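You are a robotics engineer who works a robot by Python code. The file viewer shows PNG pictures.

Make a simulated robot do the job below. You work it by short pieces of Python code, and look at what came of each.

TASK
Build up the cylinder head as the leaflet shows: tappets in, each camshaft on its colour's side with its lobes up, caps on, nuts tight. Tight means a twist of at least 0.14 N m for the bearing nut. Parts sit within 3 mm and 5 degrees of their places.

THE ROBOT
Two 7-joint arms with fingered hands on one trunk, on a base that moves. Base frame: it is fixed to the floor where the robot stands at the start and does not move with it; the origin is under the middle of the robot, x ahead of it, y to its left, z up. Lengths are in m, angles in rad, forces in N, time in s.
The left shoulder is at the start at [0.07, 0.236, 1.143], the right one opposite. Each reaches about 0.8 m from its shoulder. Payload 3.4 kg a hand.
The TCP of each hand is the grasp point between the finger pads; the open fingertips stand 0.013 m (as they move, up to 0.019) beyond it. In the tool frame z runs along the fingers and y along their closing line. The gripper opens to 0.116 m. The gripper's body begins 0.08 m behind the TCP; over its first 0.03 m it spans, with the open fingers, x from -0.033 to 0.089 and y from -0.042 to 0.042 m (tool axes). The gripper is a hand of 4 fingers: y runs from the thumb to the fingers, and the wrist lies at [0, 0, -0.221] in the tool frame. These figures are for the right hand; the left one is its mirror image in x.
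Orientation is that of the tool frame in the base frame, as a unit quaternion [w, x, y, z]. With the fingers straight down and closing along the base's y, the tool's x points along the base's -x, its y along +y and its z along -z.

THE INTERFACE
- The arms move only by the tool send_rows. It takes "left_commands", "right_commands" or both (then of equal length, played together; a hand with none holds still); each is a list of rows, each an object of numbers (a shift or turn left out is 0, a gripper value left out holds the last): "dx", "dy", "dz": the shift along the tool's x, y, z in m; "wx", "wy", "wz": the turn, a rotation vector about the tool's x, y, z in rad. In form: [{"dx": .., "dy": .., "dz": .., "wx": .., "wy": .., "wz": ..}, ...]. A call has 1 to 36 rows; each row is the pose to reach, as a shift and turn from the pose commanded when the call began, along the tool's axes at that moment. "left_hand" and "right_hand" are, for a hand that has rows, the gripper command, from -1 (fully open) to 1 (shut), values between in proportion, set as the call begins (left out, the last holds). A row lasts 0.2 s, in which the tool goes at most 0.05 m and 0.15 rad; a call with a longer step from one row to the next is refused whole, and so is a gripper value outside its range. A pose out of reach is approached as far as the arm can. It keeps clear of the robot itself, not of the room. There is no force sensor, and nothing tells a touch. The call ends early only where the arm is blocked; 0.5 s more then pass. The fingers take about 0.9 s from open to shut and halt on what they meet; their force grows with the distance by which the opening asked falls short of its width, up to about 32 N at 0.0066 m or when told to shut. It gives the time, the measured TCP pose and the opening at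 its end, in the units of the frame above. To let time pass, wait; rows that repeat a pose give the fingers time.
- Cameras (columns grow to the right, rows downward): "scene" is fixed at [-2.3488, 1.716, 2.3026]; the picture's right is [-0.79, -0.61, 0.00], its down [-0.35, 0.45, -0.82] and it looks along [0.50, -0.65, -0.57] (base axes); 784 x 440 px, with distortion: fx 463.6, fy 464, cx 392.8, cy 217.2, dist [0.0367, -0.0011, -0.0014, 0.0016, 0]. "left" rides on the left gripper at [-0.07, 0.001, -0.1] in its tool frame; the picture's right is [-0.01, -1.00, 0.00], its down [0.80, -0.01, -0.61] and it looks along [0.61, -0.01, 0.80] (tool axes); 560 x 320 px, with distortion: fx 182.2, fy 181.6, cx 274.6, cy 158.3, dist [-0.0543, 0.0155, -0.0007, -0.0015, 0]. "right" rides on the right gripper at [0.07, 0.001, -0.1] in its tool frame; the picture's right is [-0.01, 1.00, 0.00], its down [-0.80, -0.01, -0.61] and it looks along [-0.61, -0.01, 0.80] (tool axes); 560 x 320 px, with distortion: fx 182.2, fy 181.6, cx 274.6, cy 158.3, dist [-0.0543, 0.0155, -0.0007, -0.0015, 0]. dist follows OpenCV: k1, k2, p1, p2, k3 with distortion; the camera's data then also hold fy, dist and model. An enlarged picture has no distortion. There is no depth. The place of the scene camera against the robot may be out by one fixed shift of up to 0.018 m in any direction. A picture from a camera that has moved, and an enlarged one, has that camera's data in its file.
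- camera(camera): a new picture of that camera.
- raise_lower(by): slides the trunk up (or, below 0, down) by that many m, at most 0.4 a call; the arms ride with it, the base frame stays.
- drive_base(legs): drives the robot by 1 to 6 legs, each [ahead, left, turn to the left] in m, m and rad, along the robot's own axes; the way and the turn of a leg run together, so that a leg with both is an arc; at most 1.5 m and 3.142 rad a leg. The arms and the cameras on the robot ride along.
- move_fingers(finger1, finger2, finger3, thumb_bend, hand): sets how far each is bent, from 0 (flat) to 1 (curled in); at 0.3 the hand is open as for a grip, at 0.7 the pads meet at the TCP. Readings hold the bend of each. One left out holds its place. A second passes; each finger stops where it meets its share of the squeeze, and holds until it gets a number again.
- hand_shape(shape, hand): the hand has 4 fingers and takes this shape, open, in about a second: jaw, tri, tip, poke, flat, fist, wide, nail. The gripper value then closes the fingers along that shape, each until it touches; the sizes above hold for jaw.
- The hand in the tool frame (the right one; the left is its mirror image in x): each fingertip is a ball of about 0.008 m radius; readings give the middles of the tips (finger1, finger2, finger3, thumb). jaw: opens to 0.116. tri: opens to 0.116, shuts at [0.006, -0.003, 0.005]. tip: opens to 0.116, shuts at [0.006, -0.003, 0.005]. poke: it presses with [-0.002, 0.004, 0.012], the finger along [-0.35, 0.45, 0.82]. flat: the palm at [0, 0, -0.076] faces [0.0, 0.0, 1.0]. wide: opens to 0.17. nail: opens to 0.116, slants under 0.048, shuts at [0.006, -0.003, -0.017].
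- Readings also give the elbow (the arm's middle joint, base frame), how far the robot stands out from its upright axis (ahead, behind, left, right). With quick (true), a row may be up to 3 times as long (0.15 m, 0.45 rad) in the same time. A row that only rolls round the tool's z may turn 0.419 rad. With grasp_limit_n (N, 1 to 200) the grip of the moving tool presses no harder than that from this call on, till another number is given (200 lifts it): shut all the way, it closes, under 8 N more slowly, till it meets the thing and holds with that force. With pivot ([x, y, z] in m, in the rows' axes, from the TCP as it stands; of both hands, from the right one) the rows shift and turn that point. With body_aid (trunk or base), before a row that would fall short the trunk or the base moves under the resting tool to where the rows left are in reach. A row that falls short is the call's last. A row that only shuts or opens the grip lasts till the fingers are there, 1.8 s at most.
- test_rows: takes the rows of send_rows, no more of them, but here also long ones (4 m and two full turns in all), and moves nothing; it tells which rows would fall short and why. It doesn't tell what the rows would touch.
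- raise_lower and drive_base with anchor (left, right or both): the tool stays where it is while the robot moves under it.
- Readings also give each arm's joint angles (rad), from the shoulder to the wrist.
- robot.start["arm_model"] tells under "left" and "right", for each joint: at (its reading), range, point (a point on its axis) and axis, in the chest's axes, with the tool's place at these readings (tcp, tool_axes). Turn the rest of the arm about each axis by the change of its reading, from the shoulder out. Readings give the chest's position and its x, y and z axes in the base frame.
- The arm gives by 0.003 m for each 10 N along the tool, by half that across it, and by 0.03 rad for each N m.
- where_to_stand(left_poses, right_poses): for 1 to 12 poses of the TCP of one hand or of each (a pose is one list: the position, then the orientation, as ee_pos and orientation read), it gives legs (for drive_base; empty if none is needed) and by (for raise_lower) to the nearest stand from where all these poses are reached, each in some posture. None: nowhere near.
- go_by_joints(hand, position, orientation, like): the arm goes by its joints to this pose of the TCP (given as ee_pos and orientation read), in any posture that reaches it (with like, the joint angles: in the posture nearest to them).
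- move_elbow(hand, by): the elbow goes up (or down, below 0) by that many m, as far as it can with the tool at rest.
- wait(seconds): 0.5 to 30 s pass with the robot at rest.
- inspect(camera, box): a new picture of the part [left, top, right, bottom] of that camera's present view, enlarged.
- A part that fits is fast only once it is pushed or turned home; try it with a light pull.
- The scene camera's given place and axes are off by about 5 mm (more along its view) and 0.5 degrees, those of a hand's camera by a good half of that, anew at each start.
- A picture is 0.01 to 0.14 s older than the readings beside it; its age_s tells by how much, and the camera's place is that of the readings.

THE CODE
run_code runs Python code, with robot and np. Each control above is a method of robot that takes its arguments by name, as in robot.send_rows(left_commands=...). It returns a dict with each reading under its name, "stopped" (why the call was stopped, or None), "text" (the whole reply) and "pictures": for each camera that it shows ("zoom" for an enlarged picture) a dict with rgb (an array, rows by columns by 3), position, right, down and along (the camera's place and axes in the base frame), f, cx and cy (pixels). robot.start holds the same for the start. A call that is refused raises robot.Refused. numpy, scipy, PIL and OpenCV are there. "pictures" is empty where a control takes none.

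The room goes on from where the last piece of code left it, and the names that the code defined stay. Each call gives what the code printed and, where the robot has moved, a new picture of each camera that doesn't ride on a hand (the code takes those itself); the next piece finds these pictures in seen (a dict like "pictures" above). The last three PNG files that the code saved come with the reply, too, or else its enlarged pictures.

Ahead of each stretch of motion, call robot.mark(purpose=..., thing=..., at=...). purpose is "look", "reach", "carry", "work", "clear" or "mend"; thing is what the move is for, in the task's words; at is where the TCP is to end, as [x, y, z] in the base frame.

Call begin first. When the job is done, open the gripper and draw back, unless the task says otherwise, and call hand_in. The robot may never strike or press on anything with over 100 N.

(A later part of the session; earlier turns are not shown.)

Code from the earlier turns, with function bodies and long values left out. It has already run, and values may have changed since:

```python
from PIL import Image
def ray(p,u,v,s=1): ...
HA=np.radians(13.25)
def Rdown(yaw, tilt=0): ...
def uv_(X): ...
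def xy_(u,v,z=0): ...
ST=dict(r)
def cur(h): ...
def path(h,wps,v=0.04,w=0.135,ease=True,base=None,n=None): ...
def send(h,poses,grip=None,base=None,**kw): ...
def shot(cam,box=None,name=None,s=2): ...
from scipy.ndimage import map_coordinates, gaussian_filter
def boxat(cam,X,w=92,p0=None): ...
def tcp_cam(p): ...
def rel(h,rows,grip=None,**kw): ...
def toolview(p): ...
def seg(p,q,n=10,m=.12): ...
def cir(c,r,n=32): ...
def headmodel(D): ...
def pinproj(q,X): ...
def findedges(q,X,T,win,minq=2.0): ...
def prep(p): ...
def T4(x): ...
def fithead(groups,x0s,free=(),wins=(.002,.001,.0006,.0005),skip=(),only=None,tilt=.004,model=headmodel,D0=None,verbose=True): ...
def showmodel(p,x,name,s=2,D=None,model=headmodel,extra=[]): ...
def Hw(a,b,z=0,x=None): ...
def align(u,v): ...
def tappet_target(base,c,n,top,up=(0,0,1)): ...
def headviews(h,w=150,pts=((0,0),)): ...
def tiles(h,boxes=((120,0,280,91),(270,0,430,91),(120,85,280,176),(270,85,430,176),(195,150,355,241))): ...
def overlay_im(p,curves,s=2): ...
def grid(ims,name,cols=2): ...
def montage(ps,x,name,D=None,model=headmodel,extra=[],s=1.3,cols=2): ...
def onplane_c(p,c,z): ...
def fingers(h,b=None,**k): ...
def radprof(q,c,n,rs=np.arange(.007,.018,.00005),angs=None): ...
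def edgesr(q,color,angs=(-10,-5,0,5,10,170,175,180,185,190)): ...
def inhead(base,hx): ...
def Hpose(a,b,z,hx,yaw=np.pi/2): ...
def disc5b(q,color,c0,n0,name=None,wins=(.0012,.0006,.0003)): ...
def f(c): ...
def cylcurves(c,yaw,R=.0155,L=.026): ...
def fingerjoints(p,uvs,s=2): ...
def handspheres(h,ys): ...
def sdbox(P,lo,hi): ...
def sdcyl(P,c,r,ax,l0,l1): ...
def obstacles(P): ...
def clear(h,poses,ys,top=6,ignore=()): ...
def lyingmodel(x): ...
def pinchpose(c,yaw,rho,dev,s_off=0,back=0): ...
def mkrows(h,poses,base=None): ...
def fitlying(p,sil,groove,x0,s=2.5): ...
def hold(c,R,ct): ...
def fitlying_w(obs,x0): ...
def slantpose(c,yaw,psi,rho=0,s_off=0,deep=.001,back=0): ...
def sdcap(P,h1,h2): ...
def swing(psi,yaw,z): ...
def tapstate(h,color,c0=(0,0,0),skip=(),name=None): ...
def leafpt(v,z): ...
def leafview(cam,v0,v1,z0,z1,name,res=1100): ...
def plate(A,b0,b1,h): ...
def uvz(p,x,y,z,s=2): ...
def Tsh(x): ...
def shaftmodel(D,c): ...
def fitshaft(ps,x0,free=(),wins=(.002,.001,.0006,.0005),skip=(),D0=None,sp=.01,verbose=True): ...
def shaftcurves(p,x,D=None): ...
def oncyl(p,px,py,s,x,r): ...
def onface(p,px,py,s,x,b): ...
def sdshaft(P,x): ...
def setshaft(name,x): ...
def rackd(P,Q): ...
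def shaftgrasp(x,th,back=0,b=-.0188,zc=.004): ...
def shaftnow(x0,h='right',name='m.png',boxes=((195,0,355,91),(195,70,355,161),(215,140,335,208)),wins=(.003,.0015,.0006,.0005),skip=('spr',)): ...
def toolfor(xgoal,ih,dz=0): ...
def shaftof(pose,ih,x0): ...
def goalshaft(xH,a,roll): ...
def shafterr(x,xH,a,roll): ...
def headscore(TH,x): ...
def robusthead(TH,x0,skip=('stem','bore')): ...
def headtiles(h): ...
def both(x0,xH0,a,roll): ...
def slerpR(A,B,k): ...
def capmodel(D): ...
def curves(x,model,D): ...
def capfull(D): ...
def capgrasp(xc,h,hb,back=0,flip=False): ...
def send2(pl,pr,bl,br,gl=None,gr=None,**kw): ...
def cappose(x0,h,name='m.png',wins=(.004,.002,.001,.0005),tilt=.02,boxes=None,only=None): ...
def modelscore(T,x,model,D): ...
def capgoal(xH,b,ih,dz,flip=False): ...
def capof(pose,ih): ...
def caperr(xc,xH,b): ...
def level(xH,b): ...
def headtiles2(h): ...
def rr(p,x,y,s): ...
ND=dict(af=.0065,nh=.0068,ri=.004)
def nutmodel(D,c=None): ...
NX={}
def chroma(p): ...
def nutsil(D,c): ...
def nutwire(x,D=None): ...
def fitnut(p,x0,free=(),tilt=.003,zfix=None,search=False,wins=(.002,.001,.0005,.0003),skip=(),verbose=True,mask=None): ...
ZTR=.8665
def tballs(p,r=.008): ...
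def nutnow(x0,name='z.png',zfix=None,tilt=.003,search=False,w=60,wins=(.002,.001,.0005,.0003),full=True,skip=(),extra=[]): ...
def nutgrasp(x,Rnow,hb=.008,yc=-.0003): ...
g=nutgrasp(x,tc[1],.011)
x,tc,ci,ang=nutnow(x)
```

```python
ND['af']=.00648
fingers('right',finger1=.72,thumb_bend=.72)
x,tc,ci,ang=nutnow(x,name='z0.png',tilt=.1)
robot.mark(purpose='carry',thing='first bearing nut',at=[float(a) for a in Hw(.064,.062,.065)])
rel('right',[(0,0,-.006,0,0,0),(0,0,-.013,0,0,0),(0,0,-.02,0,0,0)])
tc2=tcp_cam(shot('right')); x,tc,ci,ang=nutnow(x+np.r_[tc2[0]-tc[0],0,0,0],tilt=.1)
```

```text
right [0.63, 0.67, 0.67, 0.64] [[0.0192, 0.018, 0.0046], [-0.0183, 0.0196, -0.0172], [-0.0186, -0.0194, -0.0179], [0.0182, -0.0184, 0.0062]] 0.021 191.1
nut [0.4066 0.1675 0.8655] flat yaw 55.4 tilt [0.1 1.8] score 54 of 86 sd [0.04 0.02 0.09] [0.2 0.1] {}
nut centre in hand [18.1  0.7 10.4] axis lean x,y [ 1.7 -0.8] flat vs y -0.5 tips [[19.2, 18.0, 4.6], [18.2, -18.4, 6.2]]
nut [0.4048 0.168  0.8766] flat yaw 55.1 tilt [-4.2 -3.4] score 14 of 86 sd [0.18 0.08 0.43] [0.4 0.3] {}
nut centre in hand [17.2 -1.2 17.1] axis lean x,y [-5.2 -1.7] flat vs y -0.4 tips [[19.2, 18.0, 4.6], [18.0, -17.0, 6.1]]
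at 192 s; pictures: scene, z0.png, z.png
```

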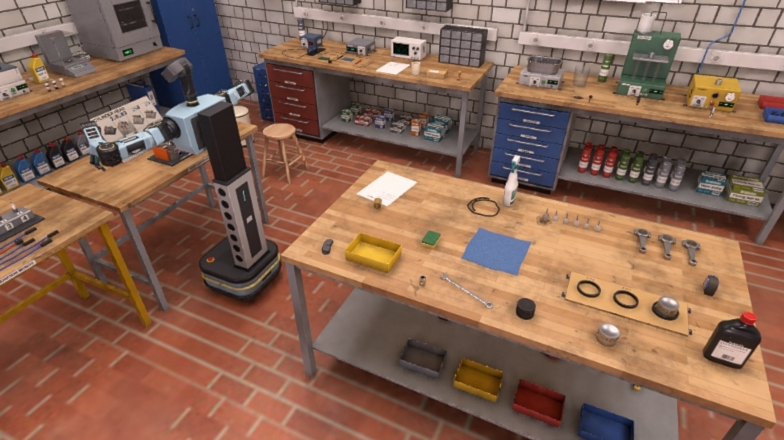

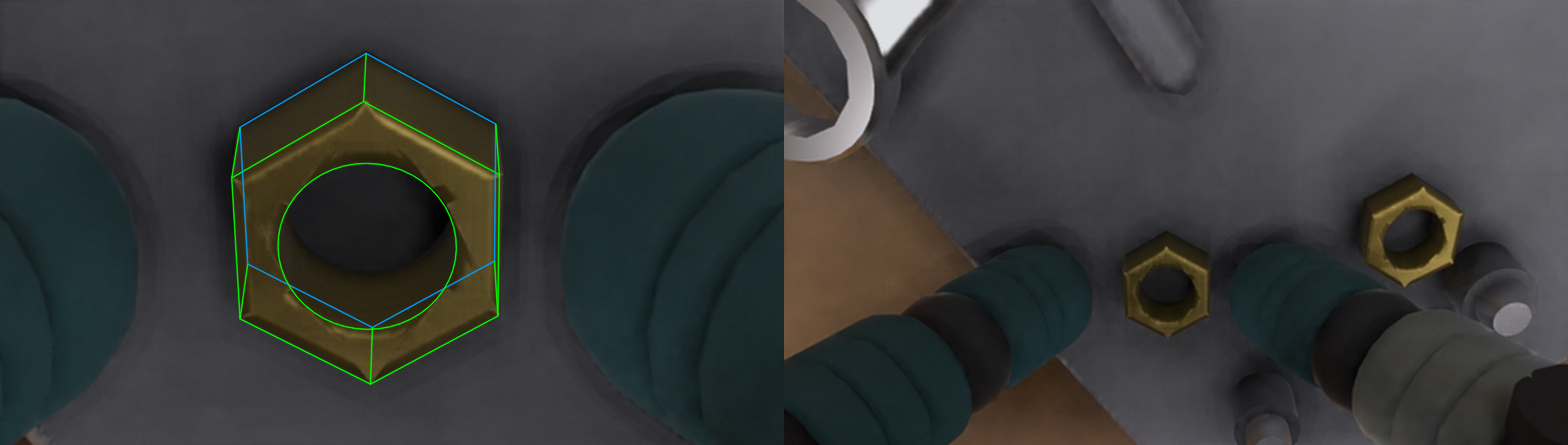

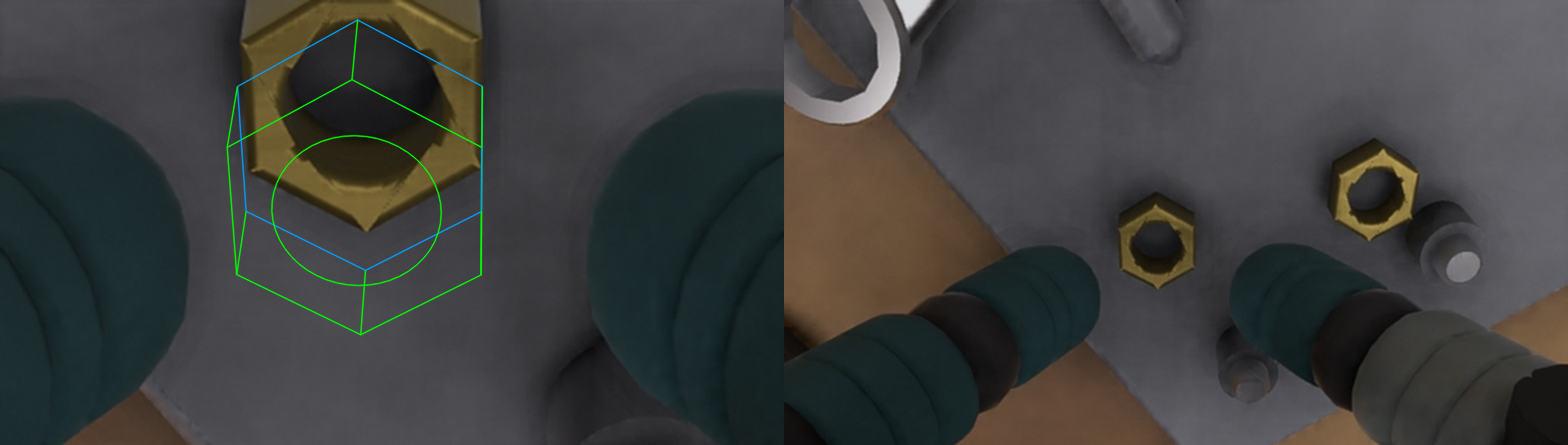

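```python
robot.mark(purpose='mend',thing='first bearing nut',at=[float(a) for a in g[0]])
x,tc,ci,ang=nutnow(np.r_[xy_(.4064,.167,.8655),HA+np.radians(55.2)],zfix=(.8655,.0005))
d=ci-np.array([.0184,.0002,.0110]); rel('right',[(d[0],d[1],d[2]*k,0,0,0) for k in(.5,.85,1)])
x,tc,ci,ang=nutnow(x)
```

```text
nut [0.4053 0.1676 0.866 ] flat yaw 54.9 tilt [ 1.4 -0. ] score 60 of 86 sd [0.05 0.02 0.13] [0.1 0.1] {}
nut centre in hand [18.2 -1.1 27.7] axis lean x,y [1.3 0.3] flat vs y -0.1 tips [[19.2, 18.0, 4.6], [18.0, -17.0, 6.1]]
nut [0.4055 0.1673 0.8658] flat yaw 54.8 tilt [ 1.5 -0.2] score 52 of 86 sd [0.05 0.03 0.12] [0.1 0.2] {}
nut centre in hand [18.8  0.9 11. ] axis lean x,y [1.5 0.5] flat vs y -0.0 tips [[19.2, 18.0, 4.6], [18.0, -17.0, 6.1]]
at 193 s; pictures: scene, z.png
```

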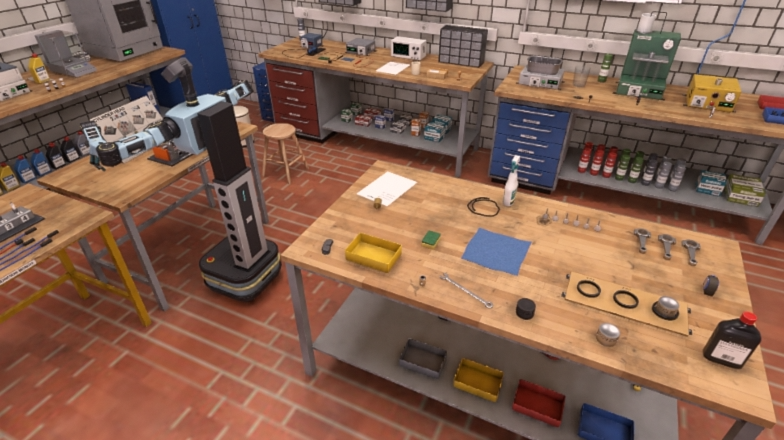

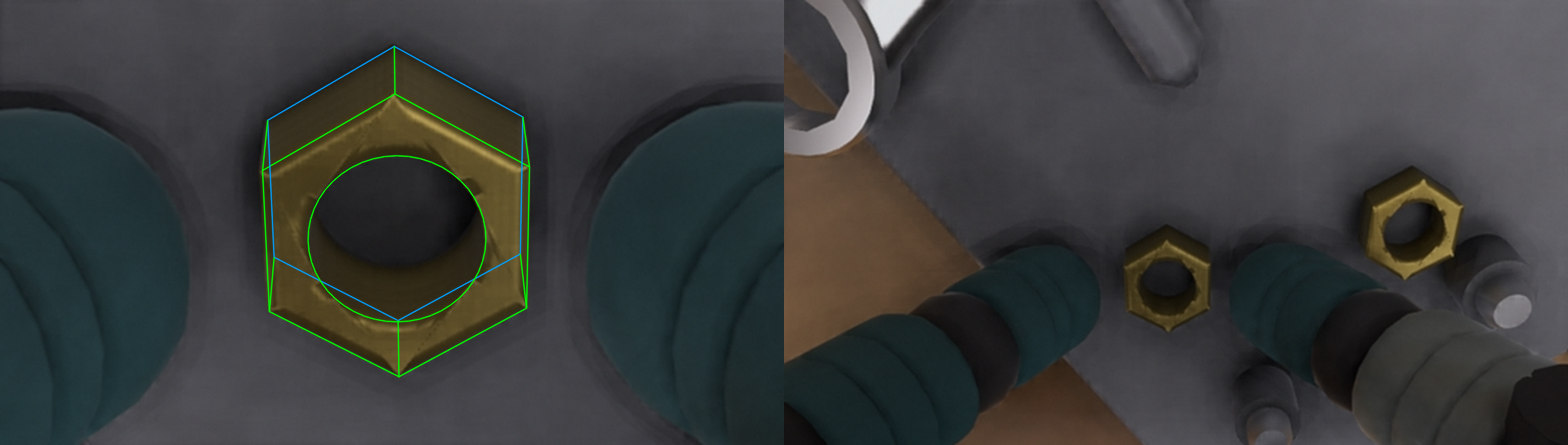

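```python
fingers('right',finger1=.72,thumb_bend=.72)
x,tc,ci,ang=nutnow(x,tilt=.1)
```

```text
right [0.68, 0.67, 0.67, 0.7] [[0.0191, 0.0125, 0.0037], [-0.0183, 0.0196, -0.0172], [-0.0186, -0.0194, -0.0179], [0.0189, -0.0024, 0.0035]] 0.0 194.4
Traceback (most recent call last):
  File "code155", line 2, in <module>
    x,tc,ci,ang=nutnow(x,tilt=.1)
                ~~~~~~^^^^^^^^^^^
  File "code150", line 2, in nutnow
    p0=shot('right'); Z=shot('right',boxat('right',np.array(x0[:3])+[0,0,.003],w=w,p0=p0)); x=fitnut(Z,x0,zfix=zfix,tilt=tilt,search=search,wins=wins,skip=skip)
                                                                                              ~~~~~~^^^^^^^^^^^^^^^^^^^^^^^^^^^^^^^^^^^^^^^^^^^^^^^^^^^^^^^^^^^^
  File "code146", line 37, in fitnut
    sc,x,D,n,s=best; sd=np.sqrt(np.diag(np.linalg.pinv(s.jac.T@s.jac)))
    ^^^^^^^^^^
TypeError: cannot unpack non-iterable NoneType object
at 194 s; pictures: scene, 946_zoom.png
```

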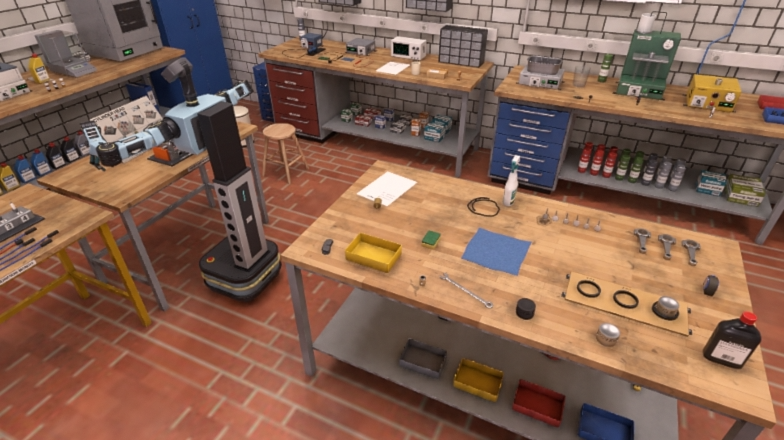

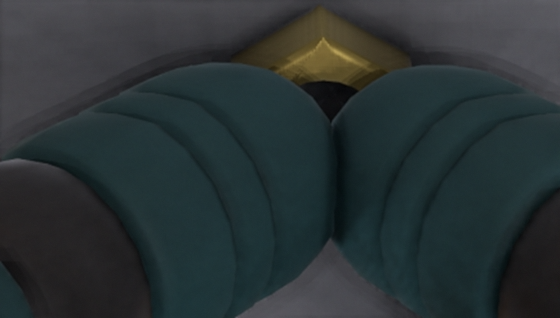

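```python
W=shot('right',(185,55,365,158),'w0.png',1.6)
rel('right',[(0,0,-.006,0,0,0),(0,0,-.014,0,0,0),(0,0,-.02,0,0,0)]); print(ST['right_fingertips'])
W=shot('right',(185,55,365,158),'w1.png',2.2)
```

```text
[[0.019, 0.0105, 0.0038], [-0.0183, 0.0196, -0.0172], [-0.0186, -0.0194, -0.0179], [0.0192, -0.0042, 0.0045]]
at 196 s; pictures: scene, w0.png, w1.png
```

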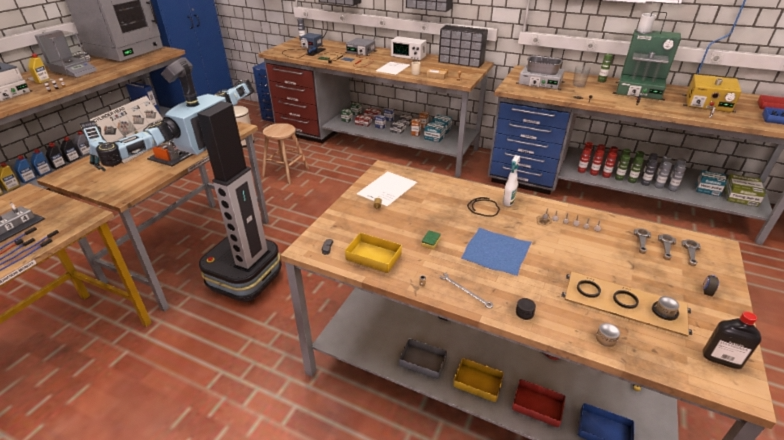

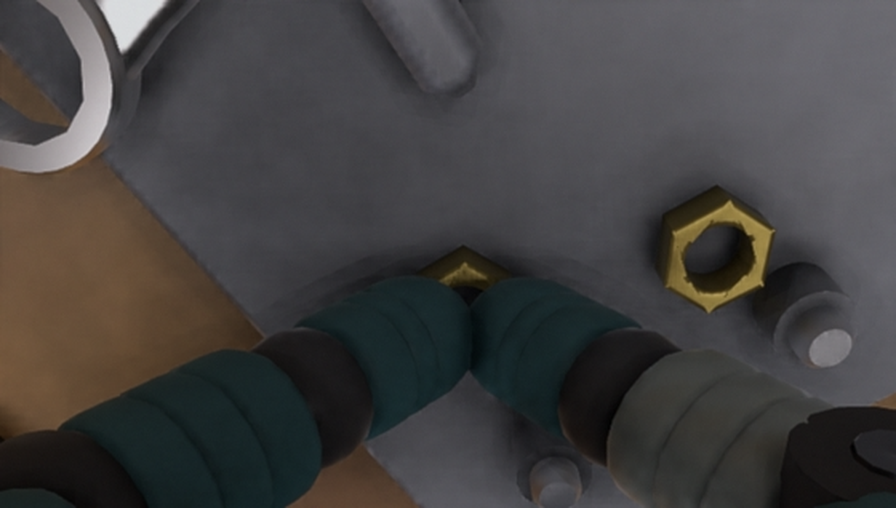

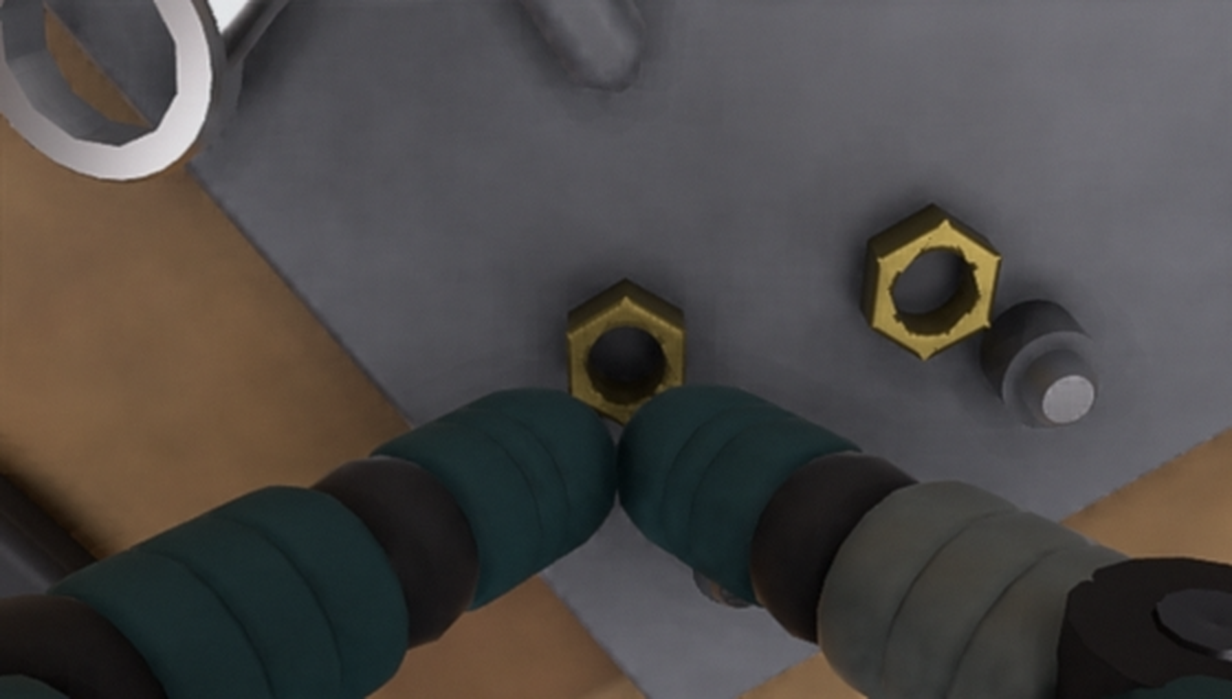

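```python
x,tc,ci,ang=nutnow(np.r_[xy_(.404,.165,.8655),HA+np.radians(55.2)],zfix=(.8655,.0005),wins=(.003,.002,.001,.0005),name=None); NX[1]=x
F1=shot('right',(215,165,275,199),'f1.png',2); F2=shot('right',(283,163,343,197),'f2.png',2)
pt=toolview(shot('right'))
def onx(p,px,py,x0,s=1):
    o,d=ray(p,px,py,s); return np.round((o+d*(x0-o[0])/d[0])*1000,1)
print('near pair, nail pose: joint',onx(pt,493,388,.019,2.5),onx(pt,862,386,.019,2.5),'knuckle',onx(pt,1075,412,.031,2.5),onx(pt,280,440,.019,2.5),'mid',onx(pt,400,412,.019,2.5),onx(pt,945,412,.019,2.5))
```

```text
nut [0.405  0.1644 0.8657] flat yaw 55.3 tilt [0.6 0.1] score 54 of 86 sd [0.04 0.02 0.12] [0.1 0.1] {}
nut centre in hand [19.3  3.4 31. ] axis lean x,y [0.6 0.1] flat vs y -0.4 tips [[19.0, 10.5, 3.8], [19.2, -4.2, 4.5]]
near pair, nail pose: joint [ 19.  -35.8 -29.4] [ 19.   35.  -29.7] knuckle [ 31.   55.4 -52.6] [ 19.  -68.1 -44. ] mid [ 19.  -50.6 -36.5] [ 19.   47.6 -37.8]
at 196 s; pictures: f1.png, f2.png
```

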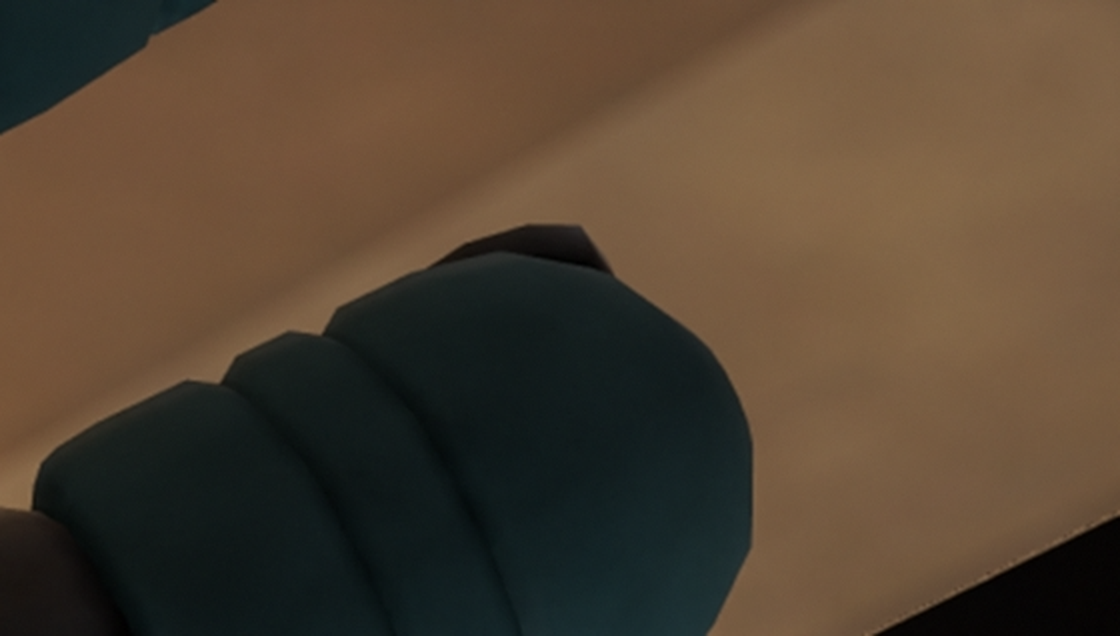

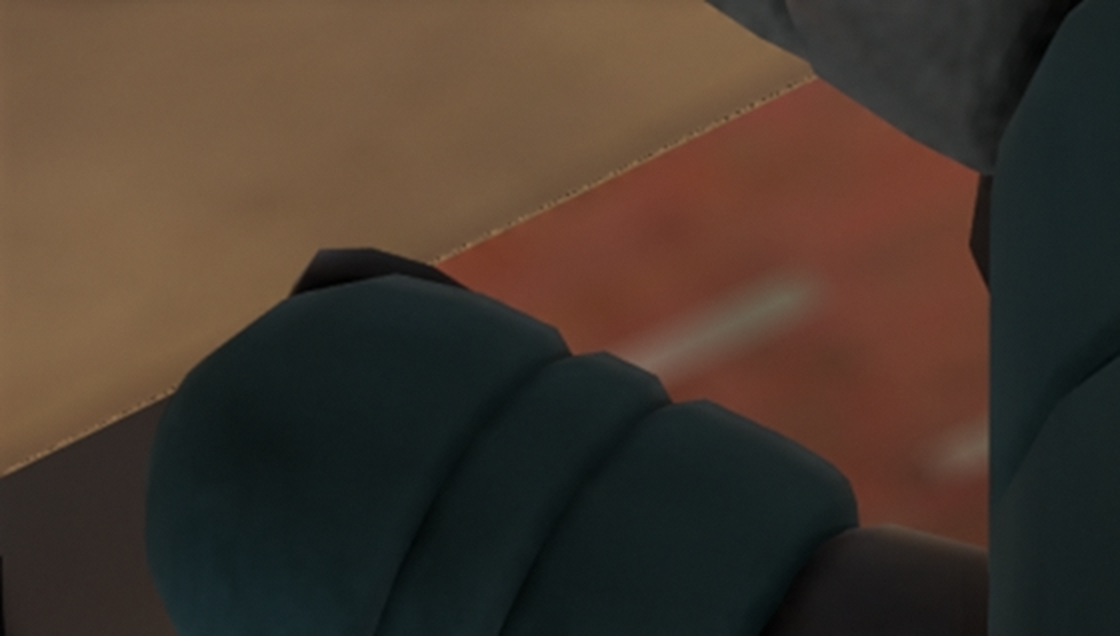

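```python
PEG=[(.3770,.167),(.3768,.1272),(.3772,.0868),(.3772,.0468)]; ZTR=.8657
NUV={1:(.405,.1644),2:(.3922,.1336),3:(.4212,.0823),4:(.3898,.0576)}; NA={1:55.3,2:54.2,3:56.5,4:37.6}
def trayobs(P,nuts):
    c,s=np.cos(HA),np.sin(HA); U=np.c_[c*P[:,0]+s*P[:,1],-s*P[:,0]+c*P[:,1],P[:,2]-ZTR]; O={}
    for i,(u,v) in enumerate(PEG): O['peg%d'%(i+1)]=np.minimum(sdcyl(U,(u,v,0),.0055,(0,0,1),0,.01),sdcyl(U,(u,v,0),.0035,(0,0,1),0,.016))
    for v in(.0703,.148): O['rest%d'%(v*1000)]=sdbox(U,(.430,v-.004,0),(.488,v+.004,.014))
    O['spanner']=np.min([sdbox(U,(.451,.04,.013),(.465,.175,.019)),sdcyl(U,(.458,.183,0),.0105,(0,0,1),.011,.021),sdcyl(U,(.458,.03,0),.015,(0,0,1),.013,.02)],0)
    for k in nuts: O['nut%d'%k]=sdcyl(U,(*NUV[k],0),.0075,(0,0,1),0,.0065)
    return O
def nailspheres(ya,yi):
    S=[]
    for x,yb in((.019,ya),(-.019,yi)):
        for sg in(1,-1):
            J=[((yb,-.0178),.008),((yb+.0158,-.0295),.009),((.058+.4*yb,-.048),.0135),((.028,-.08),.014)]
            for k,((a,ra),(b,rb)) in enumerate(zip(J[:-1],J[1:])):
                for t in np.linspace(0,1,7): S.append((x,sg*(a[0]+t*(b[0]-a[0])),a[1]+t*(b[1]-a[1]),ra+t*(rb-ra)))
    return np.array(S)
def nailclear(k,yaw,nuts,tilt=0,sink=.001,op=.0195):
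    R=Rdown(HA+np.radians(yaw),np.radians(tilt)); p=xy_(*NUV[k],ZTR+.0085-sink)-R@[.019,0,-.0178]; best={}
    for ya,yi in((op,op),(.014,.014),(.011,.008)):
        S=nailspheres(ya,yi); O=trayobs(S[:,:3]@R.T+p,nuts)
        for n,d in O.items(): best[n]=min(best.get(n,1),(d-S[:,3]).min())
    return sorted([(round(float(v)*1000,1),n) for n,v in best.items()])[:3]
for k in(1,2,3,4):
    for j in range(6):
        yaw=(NA[k]-90+60*j)%360
        print('nut',k,'yaw',round(yaw),nailclear(k,yaw,[n for n in NUV if n>k]),'| tilt -15',nailclear(k,yaw,[n for n in NUV if n>k],15)[:1],nailclear(k,yaw,[n for n in NUV if n>k],-15)[:1])
```

```text
nut 1 yaw 325 [(-11.0, 'spanner'), (-10.7, 'rest148'), (-2.8, 'peg2')] | tilt -15 [(-5.0, 'spanner')] [(-12.7, 'spanner')]
nut 1 yaw 25 [(-10.6, 'spanner'), (-6.7, 'rest148'), (9.3, 'nut2')] | tilt -15 [(-4.6, 'spanner')] [(-12.4, 'spanner')]
nut 1 yaw 85 [(-11.2, 'peg1'), (-4.1, 'spanner'), (1.4, 'rest148')] | tilt -15 [(-10.1, 'peg1')] [(-10.6, 'peg1')]
nut 1 yaw 145 [(-2.8, 'peg2'), (-2.6, 'nut2'), (-0.2, 'peg1')] | tilt -15 [(-3.0, 'nut2')] [(-3.2, 'peg2')]
nut 1 yaw 205 [(-9.5, 'peg2'), (-1.8, 'nut2'), (0.1, 'peg1')] | tilt -15 [(-5.9, 'peg2')] [(-11.8, 'peg2')]
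nut 1 yaw 265 [(-11.2, 'peg1'), (-10.4, 'peg2'), (-7.0, 'nut2')] | tilt -15 [(-10.6, 'peg1')] [(-13.3, 'peg2')]
nut 2 yaw 324 [(-4.9, 'peg2'), (-4.3, 'spanner'), (-2.4, 'rest148')] | tilt -15 [(-5.5, 'peg2')] [(-12.3, 'spanner')]
nut 2 yaw 24 [(-7.5, 'peg1'), (-5.9, 'rest148'), (-2.1, 'spanner')] | tilt -15 [(-7.4, 'peg1')] [(-11.6, 'spanner')]
nut 2 yaw 84 [(-7.1, 'peg1'), (-5.7, 'peg2'), (-0.7, 'spanner')] | tilt -15 [(-6.3, 'peg2')] [(-10.1, 'spanner')]
nut 2 yaw 144 [(-7.3, 'peg1'), (-4.9, 'peg2'), (4.5, 'peg3')] | tilt -15 [(-6.0, 'peg1')] [(-7.9, 'peg1')]
nut 2 yaw 204 [(-7.5, 'peg1'), (-5.6, 'peg3'), (6.2, 'peg2')] | tilt -15 [(-7.2, 'peg1')] [(-7.5, 'peg3')]
nut 2 yaw 264 [(-5.7, 'peg2'), (-3.6, 'peg3'), (-0.4, 'nut3')] | tilt -15 [(-5.5, 'peg2')] [(-7.2, 'nut3')]
nut 3 yaw 326 [(-12.1, 'rest70'), (-10.5, 'spanner'), (2.7, 'nut4')] | tilt -15 [(-9.7, 'spanner')] [(-9.8, 'rest70')]
nut 3 yaw 26 [(-10.2, 'spanner'), (-8.1, 'rest70'), (1.6, 'rest148')] | tilt -15 [(-9.7, 'spanner')] [(-12.6, 'rest70')]
nut 3 yaw 86 [(-11.0, 'spanner'), (-3.4, 'peg3'), (-2.4, 'rest70')] | tilt -15 [(-10.9, 'spanner')] [(-12.4, 'spanner')]
nut 3 yaw 146 [(-10.5, 'peg3'), (-2.6, 'spanner'), (2.7, 'nut4')] | tilt -15 [(-6.7, 'peg3')] [(-12.1, 'peg3')]
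nut 3 yaw 206 [(-10.6, 'peg3'), (-7.5, 'rest70'), (-7.0, 'nut4')] | tilt -15 [(-8.3, 'rest70')] [(-12.6, 'peg3')]
nut 3 yaw 266 [(-10.6, 'spanner'), (-4.6, 'peg4'), (-3.4, 'peg3')] | tilt -15 [(-10.9, 'spanner')] [(-13.3, 'spanner')]
nut 4 yaw 308 [(-10.9, 'peg4'), (-3.8, 'spanner'), (4.4, 'rest70')] | tilt -15 [(-10.5, 'peg4')] [(-12.3, 'spanner')]
nut 4 yaw 8 [(-4.4, 'rest70'), (-3.5, 'peg3'), (0.6, 'peg4')] | tilt -15 [(-5.8, 'peg3')] [(-3.6, 'spanner')]
nut 4 yaw 68 [(-2.6, 'spanner'), (-2.0, 'rest70'), (1.7, 'peg4')] | tilt -15 [(-0.5, 'spanner')] [(-12.3, 'spanner')]
nut 4 yaw 128 [(-10.9, 'peg4'), (-6.3, 'peg3'), (4.4, 'rest70')] | tilt -15 [(-11.5, 'peg4')] [(-10.5, 'peg4')]
nut 4 yaw 188 [(-3.5, 'peg3'), (0.6, 'peg4'), (7.2, 'peg2')] | tilt -15 [(-2.5, 'peg3')] [(-5.8, 'peg3')]
nut 4 yaw 248 [(-0.1, 'spanner'), (1.7, 'peg4'), (8.5, 'peg3')] | tilt -15 [(-0.6, 'spanner')] [(-0.5, 'spanner')]
at 196 s; pictures: none, as the robot has not moved
```

```python
robot.mark(purpose='mend',thing='first bearing nut',at=[float(a) for a in nutgrasp(x,tc[1])[0]])
fingers('right',finger1=.635,thumb_bend=.635)
x,tc,ci,ang=nutnow(x,zfix=(.8657,.0005),name=None)
d=ci-np.array([.0187,-.0002,.0110]); rel('right',[(d[0],d[1],d[2]*k,0,0,0) for k in(.35,.7,.92,1)])
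x,tc,ci,ang=nutnow(x)
```

```text
right [0.64, 0.67, 0.67, 0.64] [[0.0192, 0.0177, 0.005], [-0.0183, 0.0196, -0.0172], [-0.0186, -0.0194, -0.0179], [0.0196, -0.017, 0.0058]] 0.0198 196.4
nut [0.4049 0.1645 0.8652] flat yaw 55.2 tilt [1.1 0. ] score 64 of 86 sd [0.04 0.02 0.12] [0.1 0.1] {}
nut centre in hand [19.5  3.3 31.4] axis lean x,y [1.1 0.2] flat vs y -0.3 tips [[19.2, 17.7, 5.0], [19.6, -17.0, 5.8]]
nut [0.404  0.1655 0.8652] flat yaw 54.8 tilt [ 1.6 -0.1] score 55 of 86 sd [0.04 0.02 0.1 ] [0.1 0.2] {}
nut centre in hand [18.3  0.  11.5] axis lean x,y [1.4 0.4] flat vs y 0.0 tips [[18.7, 18.7, 4.8], [19.0, -18.1, 5.6]]
at 198 s; pictures: scene, z.png
```

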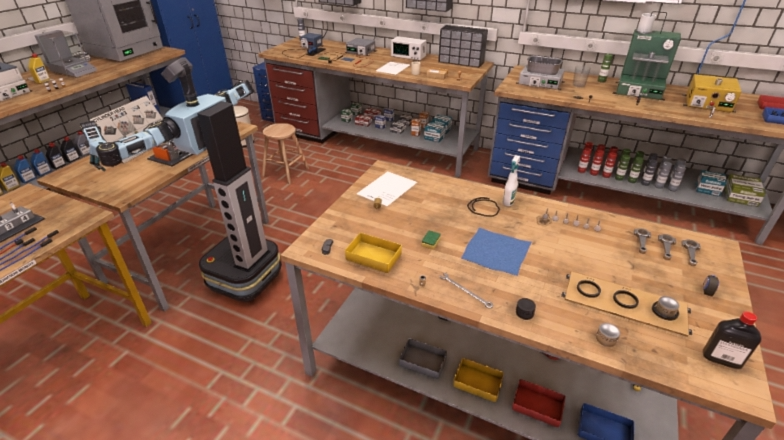

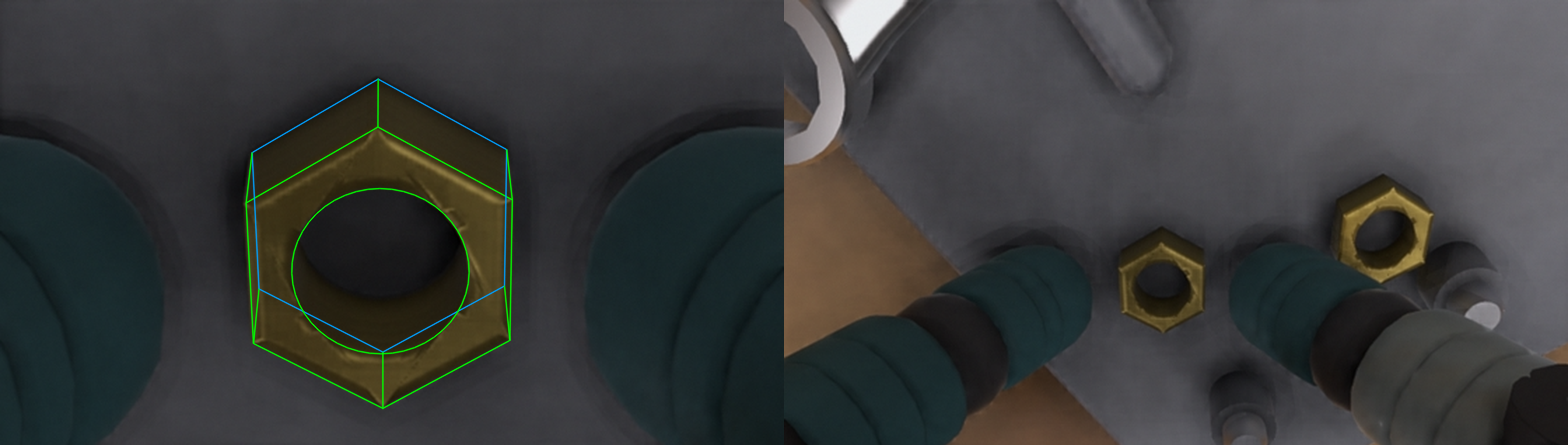

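```python
rel('right',[(-.0003,0,.0009,0,0,0)])
x,tc,ci,ang=nutnow(x,name='z0.png')
fingers('right',finger1=.668,thumb_bend=.668)
x,tc,ci,ang=nutnow(x,tilt=.1)
```

```text
nut [0.4042 0.1643 0.8663] flat yaw 54.7 tilt [ 1.6 -0.2] score 53 of 86 sd [0.04 0.02 0.1 ] [0.1 0.2] {}
nut centre in hand [18.9  0.3 10.1] axis lean x,y [1.5 0.6] flat vs y 0.1 tips [[18.7, 18.7, 4.8], [19.0, -18.1, 5.6]]
right [0.66, 0.67, 0.67, 0.66] [[0.019, 0.0151, 0.0053], [-0.0183, 0.0196, -0.0172], [-0.0186, -0.0194, -0.0179], [0.0188, -0.0138, 0.0059]] 0.0132 199.1
nut [0.4044 0.1645 0.8661] flat yaw 55.4 tilt [1.5 0.9] score 58 of 86 sd [0.04 0.02 0.08] [0.1 0.2] {}
nut centre in hand [18.9 -0.1 10.1] axis lean x,y [ 1.4 -0.5] flat vs y -0.6 tips [[19.0, 15.1, 5.3], [18.8, -13.8, 5.9]]
at 199 s; pictures: scene, z0.png, z.png
```

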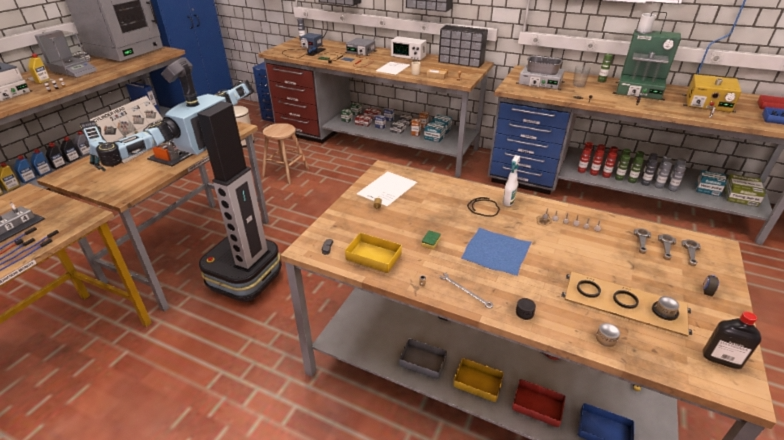

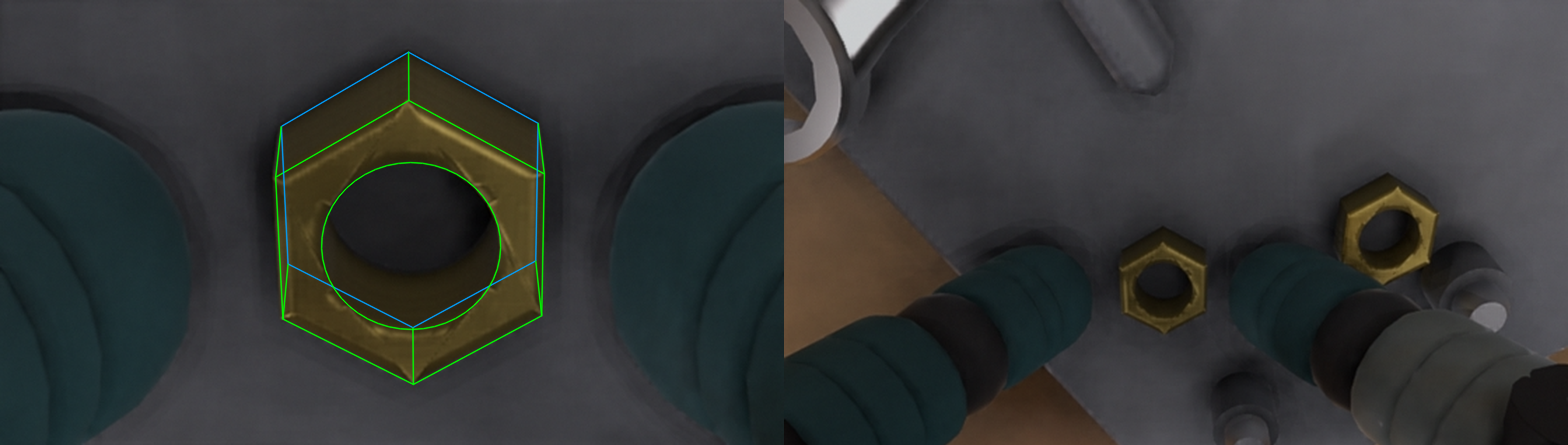

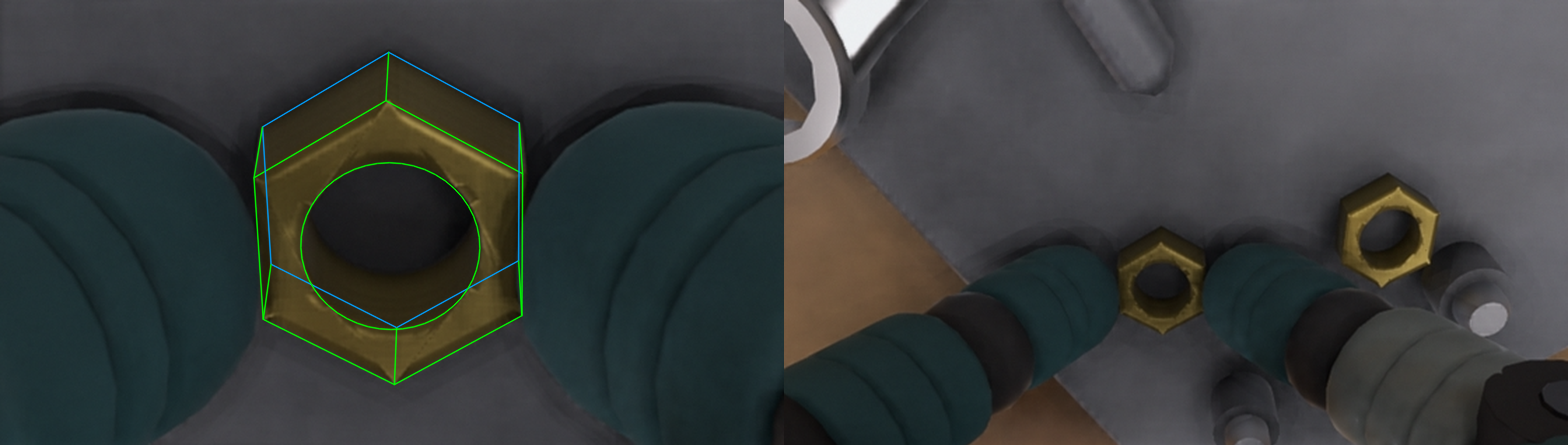

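```python
fingers('right',finger1=.68,thumb_bend=.68)
x,tc,ci,ang=nutnow(x,tilt=.1)
```

```text
right [0.66, 0.67, 0.67, 0.69] [[0.0187, 0.0129, 0.0046], [-0.0183, 0.0196, -0.0172], [-0.0186, -0.0194, -0.0179], [0.0193, -0.0086, 0.0054]] 0.0076 200.2
nut [0.4039 0.1639 0.8641] flat yaw 55.0 tilt [1.3 0.3] score 42 of 86 sd [0.04 0.02 0.1 ] [0.1 0.3] {}
nut centre in hand [18.8  1.5 11.3] axis lean x,y [ 1.4 -0.1] flat vs y -0.2 tips [[18.7, 12.9, 4.6], [19.3, -8.6, 5.4]]
at 200 s; pictures: scene, z.png
```

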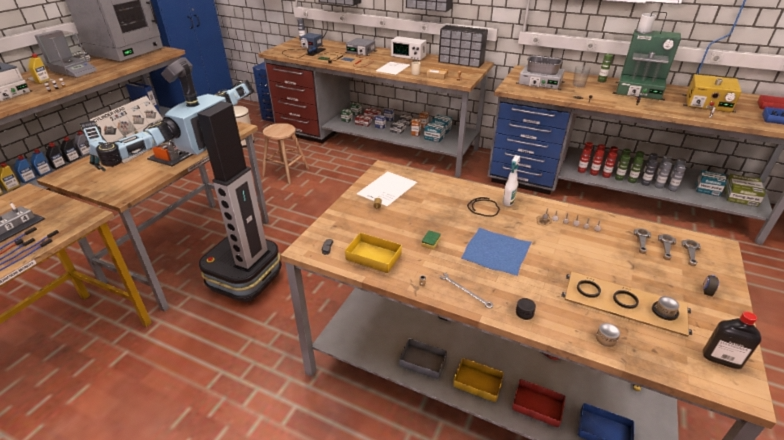

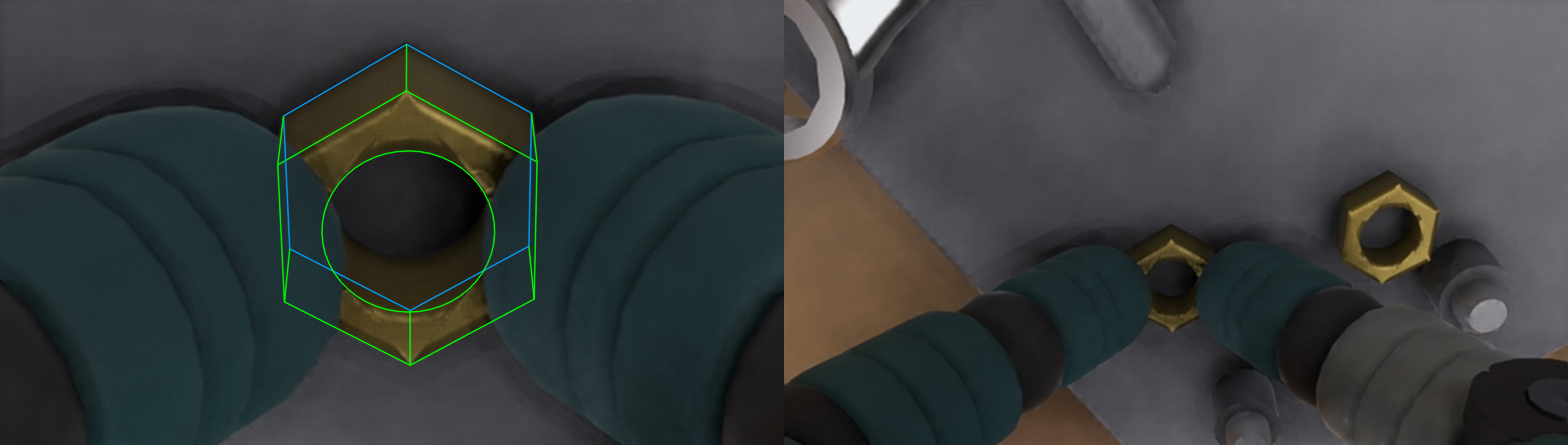

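```python
fingers('right',finger1=.664,thumb_bend=.669)
x,tc,ci,ang=nutnow(x,tilt=.1,name='z0.png')
rel('right',[(0,0,.001,0,0,0)])
x,tc,ci,ang=nutnow(x,tilt=.1)
```

```text
right [0.66, 0.67, 0.67, 0.66] [[0.0198, 0.0142, 0.0047], [-0.0183, 0.0196, -0.0172], [-0.0186, -0.0194, -0.0179], [0.0186, -0.012, 0.0039]] 0.011 201.6
Traceback (most recent call last):
  File "code162", line 2, in <module>
    x,tc,ci,ang=nutnow(x,tilt=.1,name='z0.png')
                ~~~~~~^^^^^^^^^^^^^^^^^^^^^^^^^
  File "code150", line 2, in nutnow
    p0=shot('right'); Z=shot('right',boxat('right',np.array(x0[:3])+[0,0,.003],w=w,p0=p0)); x=fitnut(Z,x0,zfix=zfix,tilt=tilt,search=search,wins=wins,skip=skip)
                                                                                              ~~~~~~^^^^^^^^^^^^^^^^^^^^^^^^^^^^^^^^^^^^^^^^^^^^^^^^^^^^^^^^^^^^
  File "code146", line 37, in fitnut
    sc,x,D,n,s=best; sd=np.sqrt(np.diag(np.linalg.pinv(s.jac.T@s.jac)))
    ^^^^^^^^^^
TypeError: cannot unpack non-iterable NoneType object
at 202 s; pictures: scene, 981_zoom.png
```

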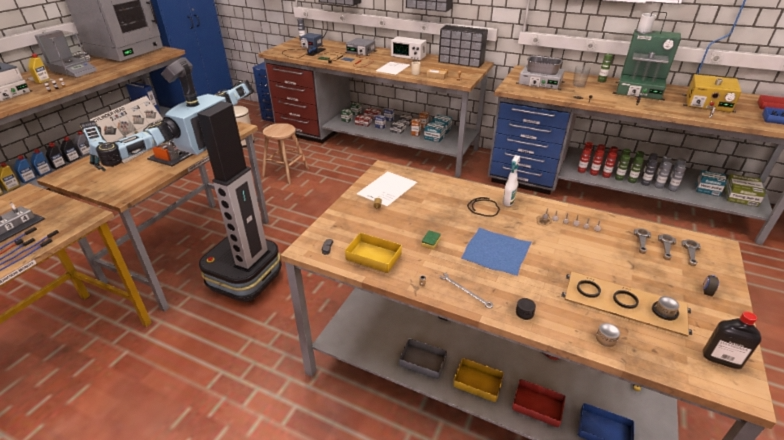

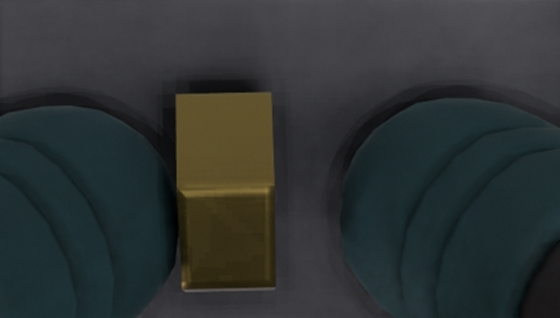

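```python
W=shot('right',(185,55,365,158),'w0.png',1.6)
robot.mark(purpose='mend',thing='first bearing nut',at=[float(a) for a in cur('right')[0]+cur('right')[1]@[0,-.013,-.0065]])
rel('right',[(0,-.002,0,0,0,0),(0,-.0025,-.006,0,0,0),(0,-.006,-.0065,0,0,0),(0,-.0095,-.0065,0,0,0),(0,-.013,-.0065,0,0,0)]); print(ST['right_fingertips'])
W=shot('right',(185,55,365,158),'w1.png',2.2)
```

```text
[[0.0198, 0.0142, 0.0047], [-0.0183, 0.0196, -0.0172], [-0.0186, -0.0194, -0.0179], [0.0186, -0.0124, 0.0038]]
at 203 s; pictures: scene, w0.png, w1.png
```

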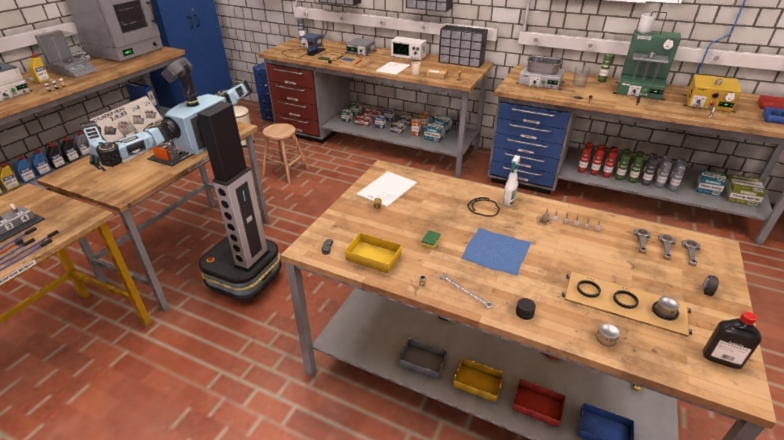

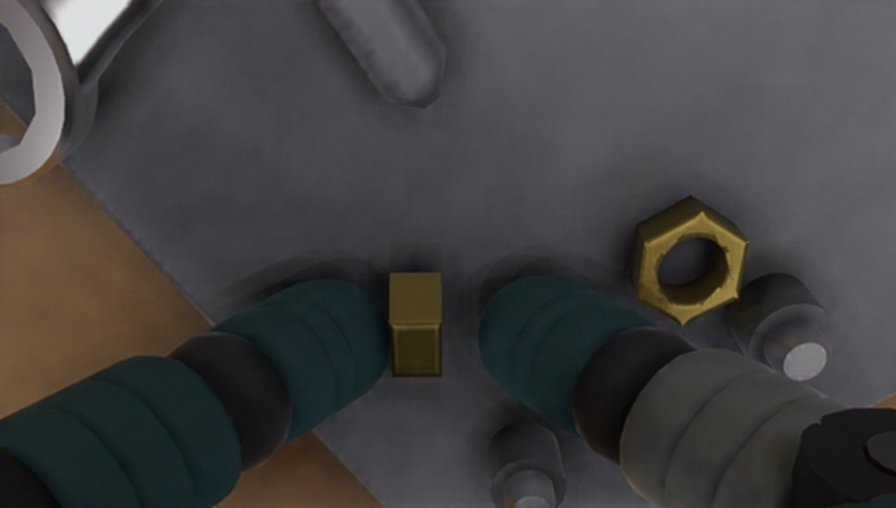

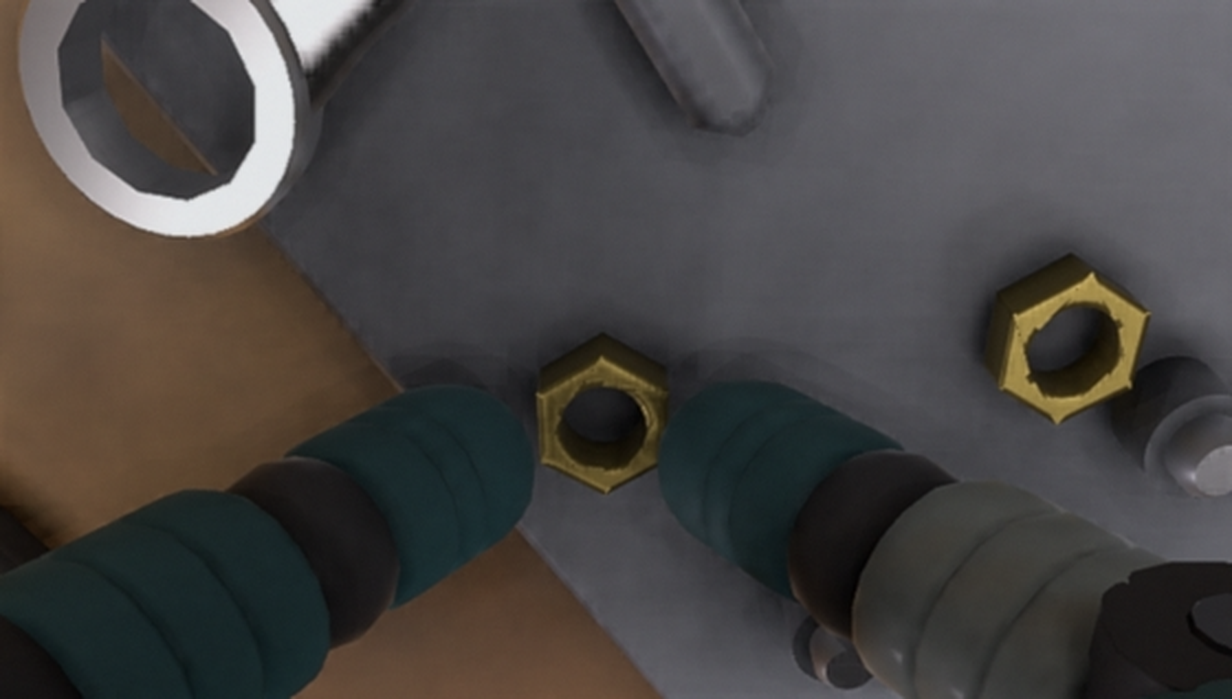

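```python
def ballgap(show=False):
    "inner edges of the two pads in the tool frame, from the picture"
    Z=shot('right',(230,100,320,151)); q=toolview(Z); im=gaussian_filter(Z['rgb'].astype('f4'),(1,1,0)); m=((im[...,1]-im[...,0])/(im[...,1]+8)>.17)
    from scipy.ndimage import binary_opening; m=binary_opening(m,iterations=2); out=[]
    lab,n=__import__('scipy.ndimage').ndimage.label(m); 
    for side,col in((0,2),(1,-3)):
        ids=[i for i in np.unique(lab[:,col]) if i]; mm=np.isin(lab,ids); ys,xs=np.nonzero(mm); k=xs>=xs.max()-2 if side==0 else xs<=xs.min()+2
        o,d=ray(q,xs.max()+.5 if side==0 else xs.min()-.5,ys[k].mean()); out.append((o+d*(.0048-o[2])/d[2])[:2]*1000)
    out=np.array(out); print('pads: thumb edge',np.round(out[0],1),'finger edge',np.round(out[1],1),'gap',round(out[1,1]-out[0,1],1),'mid y',round(out[:,1].mean(),1)); return out
tc=tcp_cam(shot('right')); x0=np.r_[tc[0]+tc[1]@[.0187,.001,.020],x[3]]
x,tc,ci,ang=nutnow(x0,wins=(.003,.002,.001,.0005),name='z0.png'); bg=ballgap()
d=ci-np.array([.0187,bg[:,1].mean()/1000,.0102-.0025]); print(d)
if abs(d[0])<.002 and abs(d[1])<.002:
    rel('right',[(d[0],d[1],d[2]*k,0,0,0) for k in(.15,.45,.75,1)]); x,tc,ci,ang=nutnow(x,tilt=.1); ballgap()
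```

```text
nut [0.4114 0.1763 0.8653] flat yaw 55.2 tilt [1.3 1.1] score 47 of 86 sd [0.04 0.02 0.1 ] [0.1 0.2] {}
nut centre in hand [18.6  0.8 16.4] axis lean x,y [ 1.1 -0.8] flat vs y -0.4 tips [[19.8, 14.2, 4.7], [18.6, -12.4, 3.8]]
Traceback (most recent call last):
  File "code164", line 11, in <module>
    x,tc,ci,ang=nutnow(x0,wins=(.003,.002,.001,.0005),name='z0.png'); bg=ballgap()
                                                                         ~~~~~~~^^
  File "code164", line 7, in ballgap
    ids=[i for i in np.unique(lab[:,col]) if i]; mm=np.isin(lab,ids); ys,xs=np.nonzero(mm); k=xs>=xs.max()-2 if side==0 else xs<=xs.min()+2
                                                                                                                                 ~~~~~~^^
ValueError: zero-size array to reduction operation minimum which has no identity
at 203 s; pictures: z0.png
```

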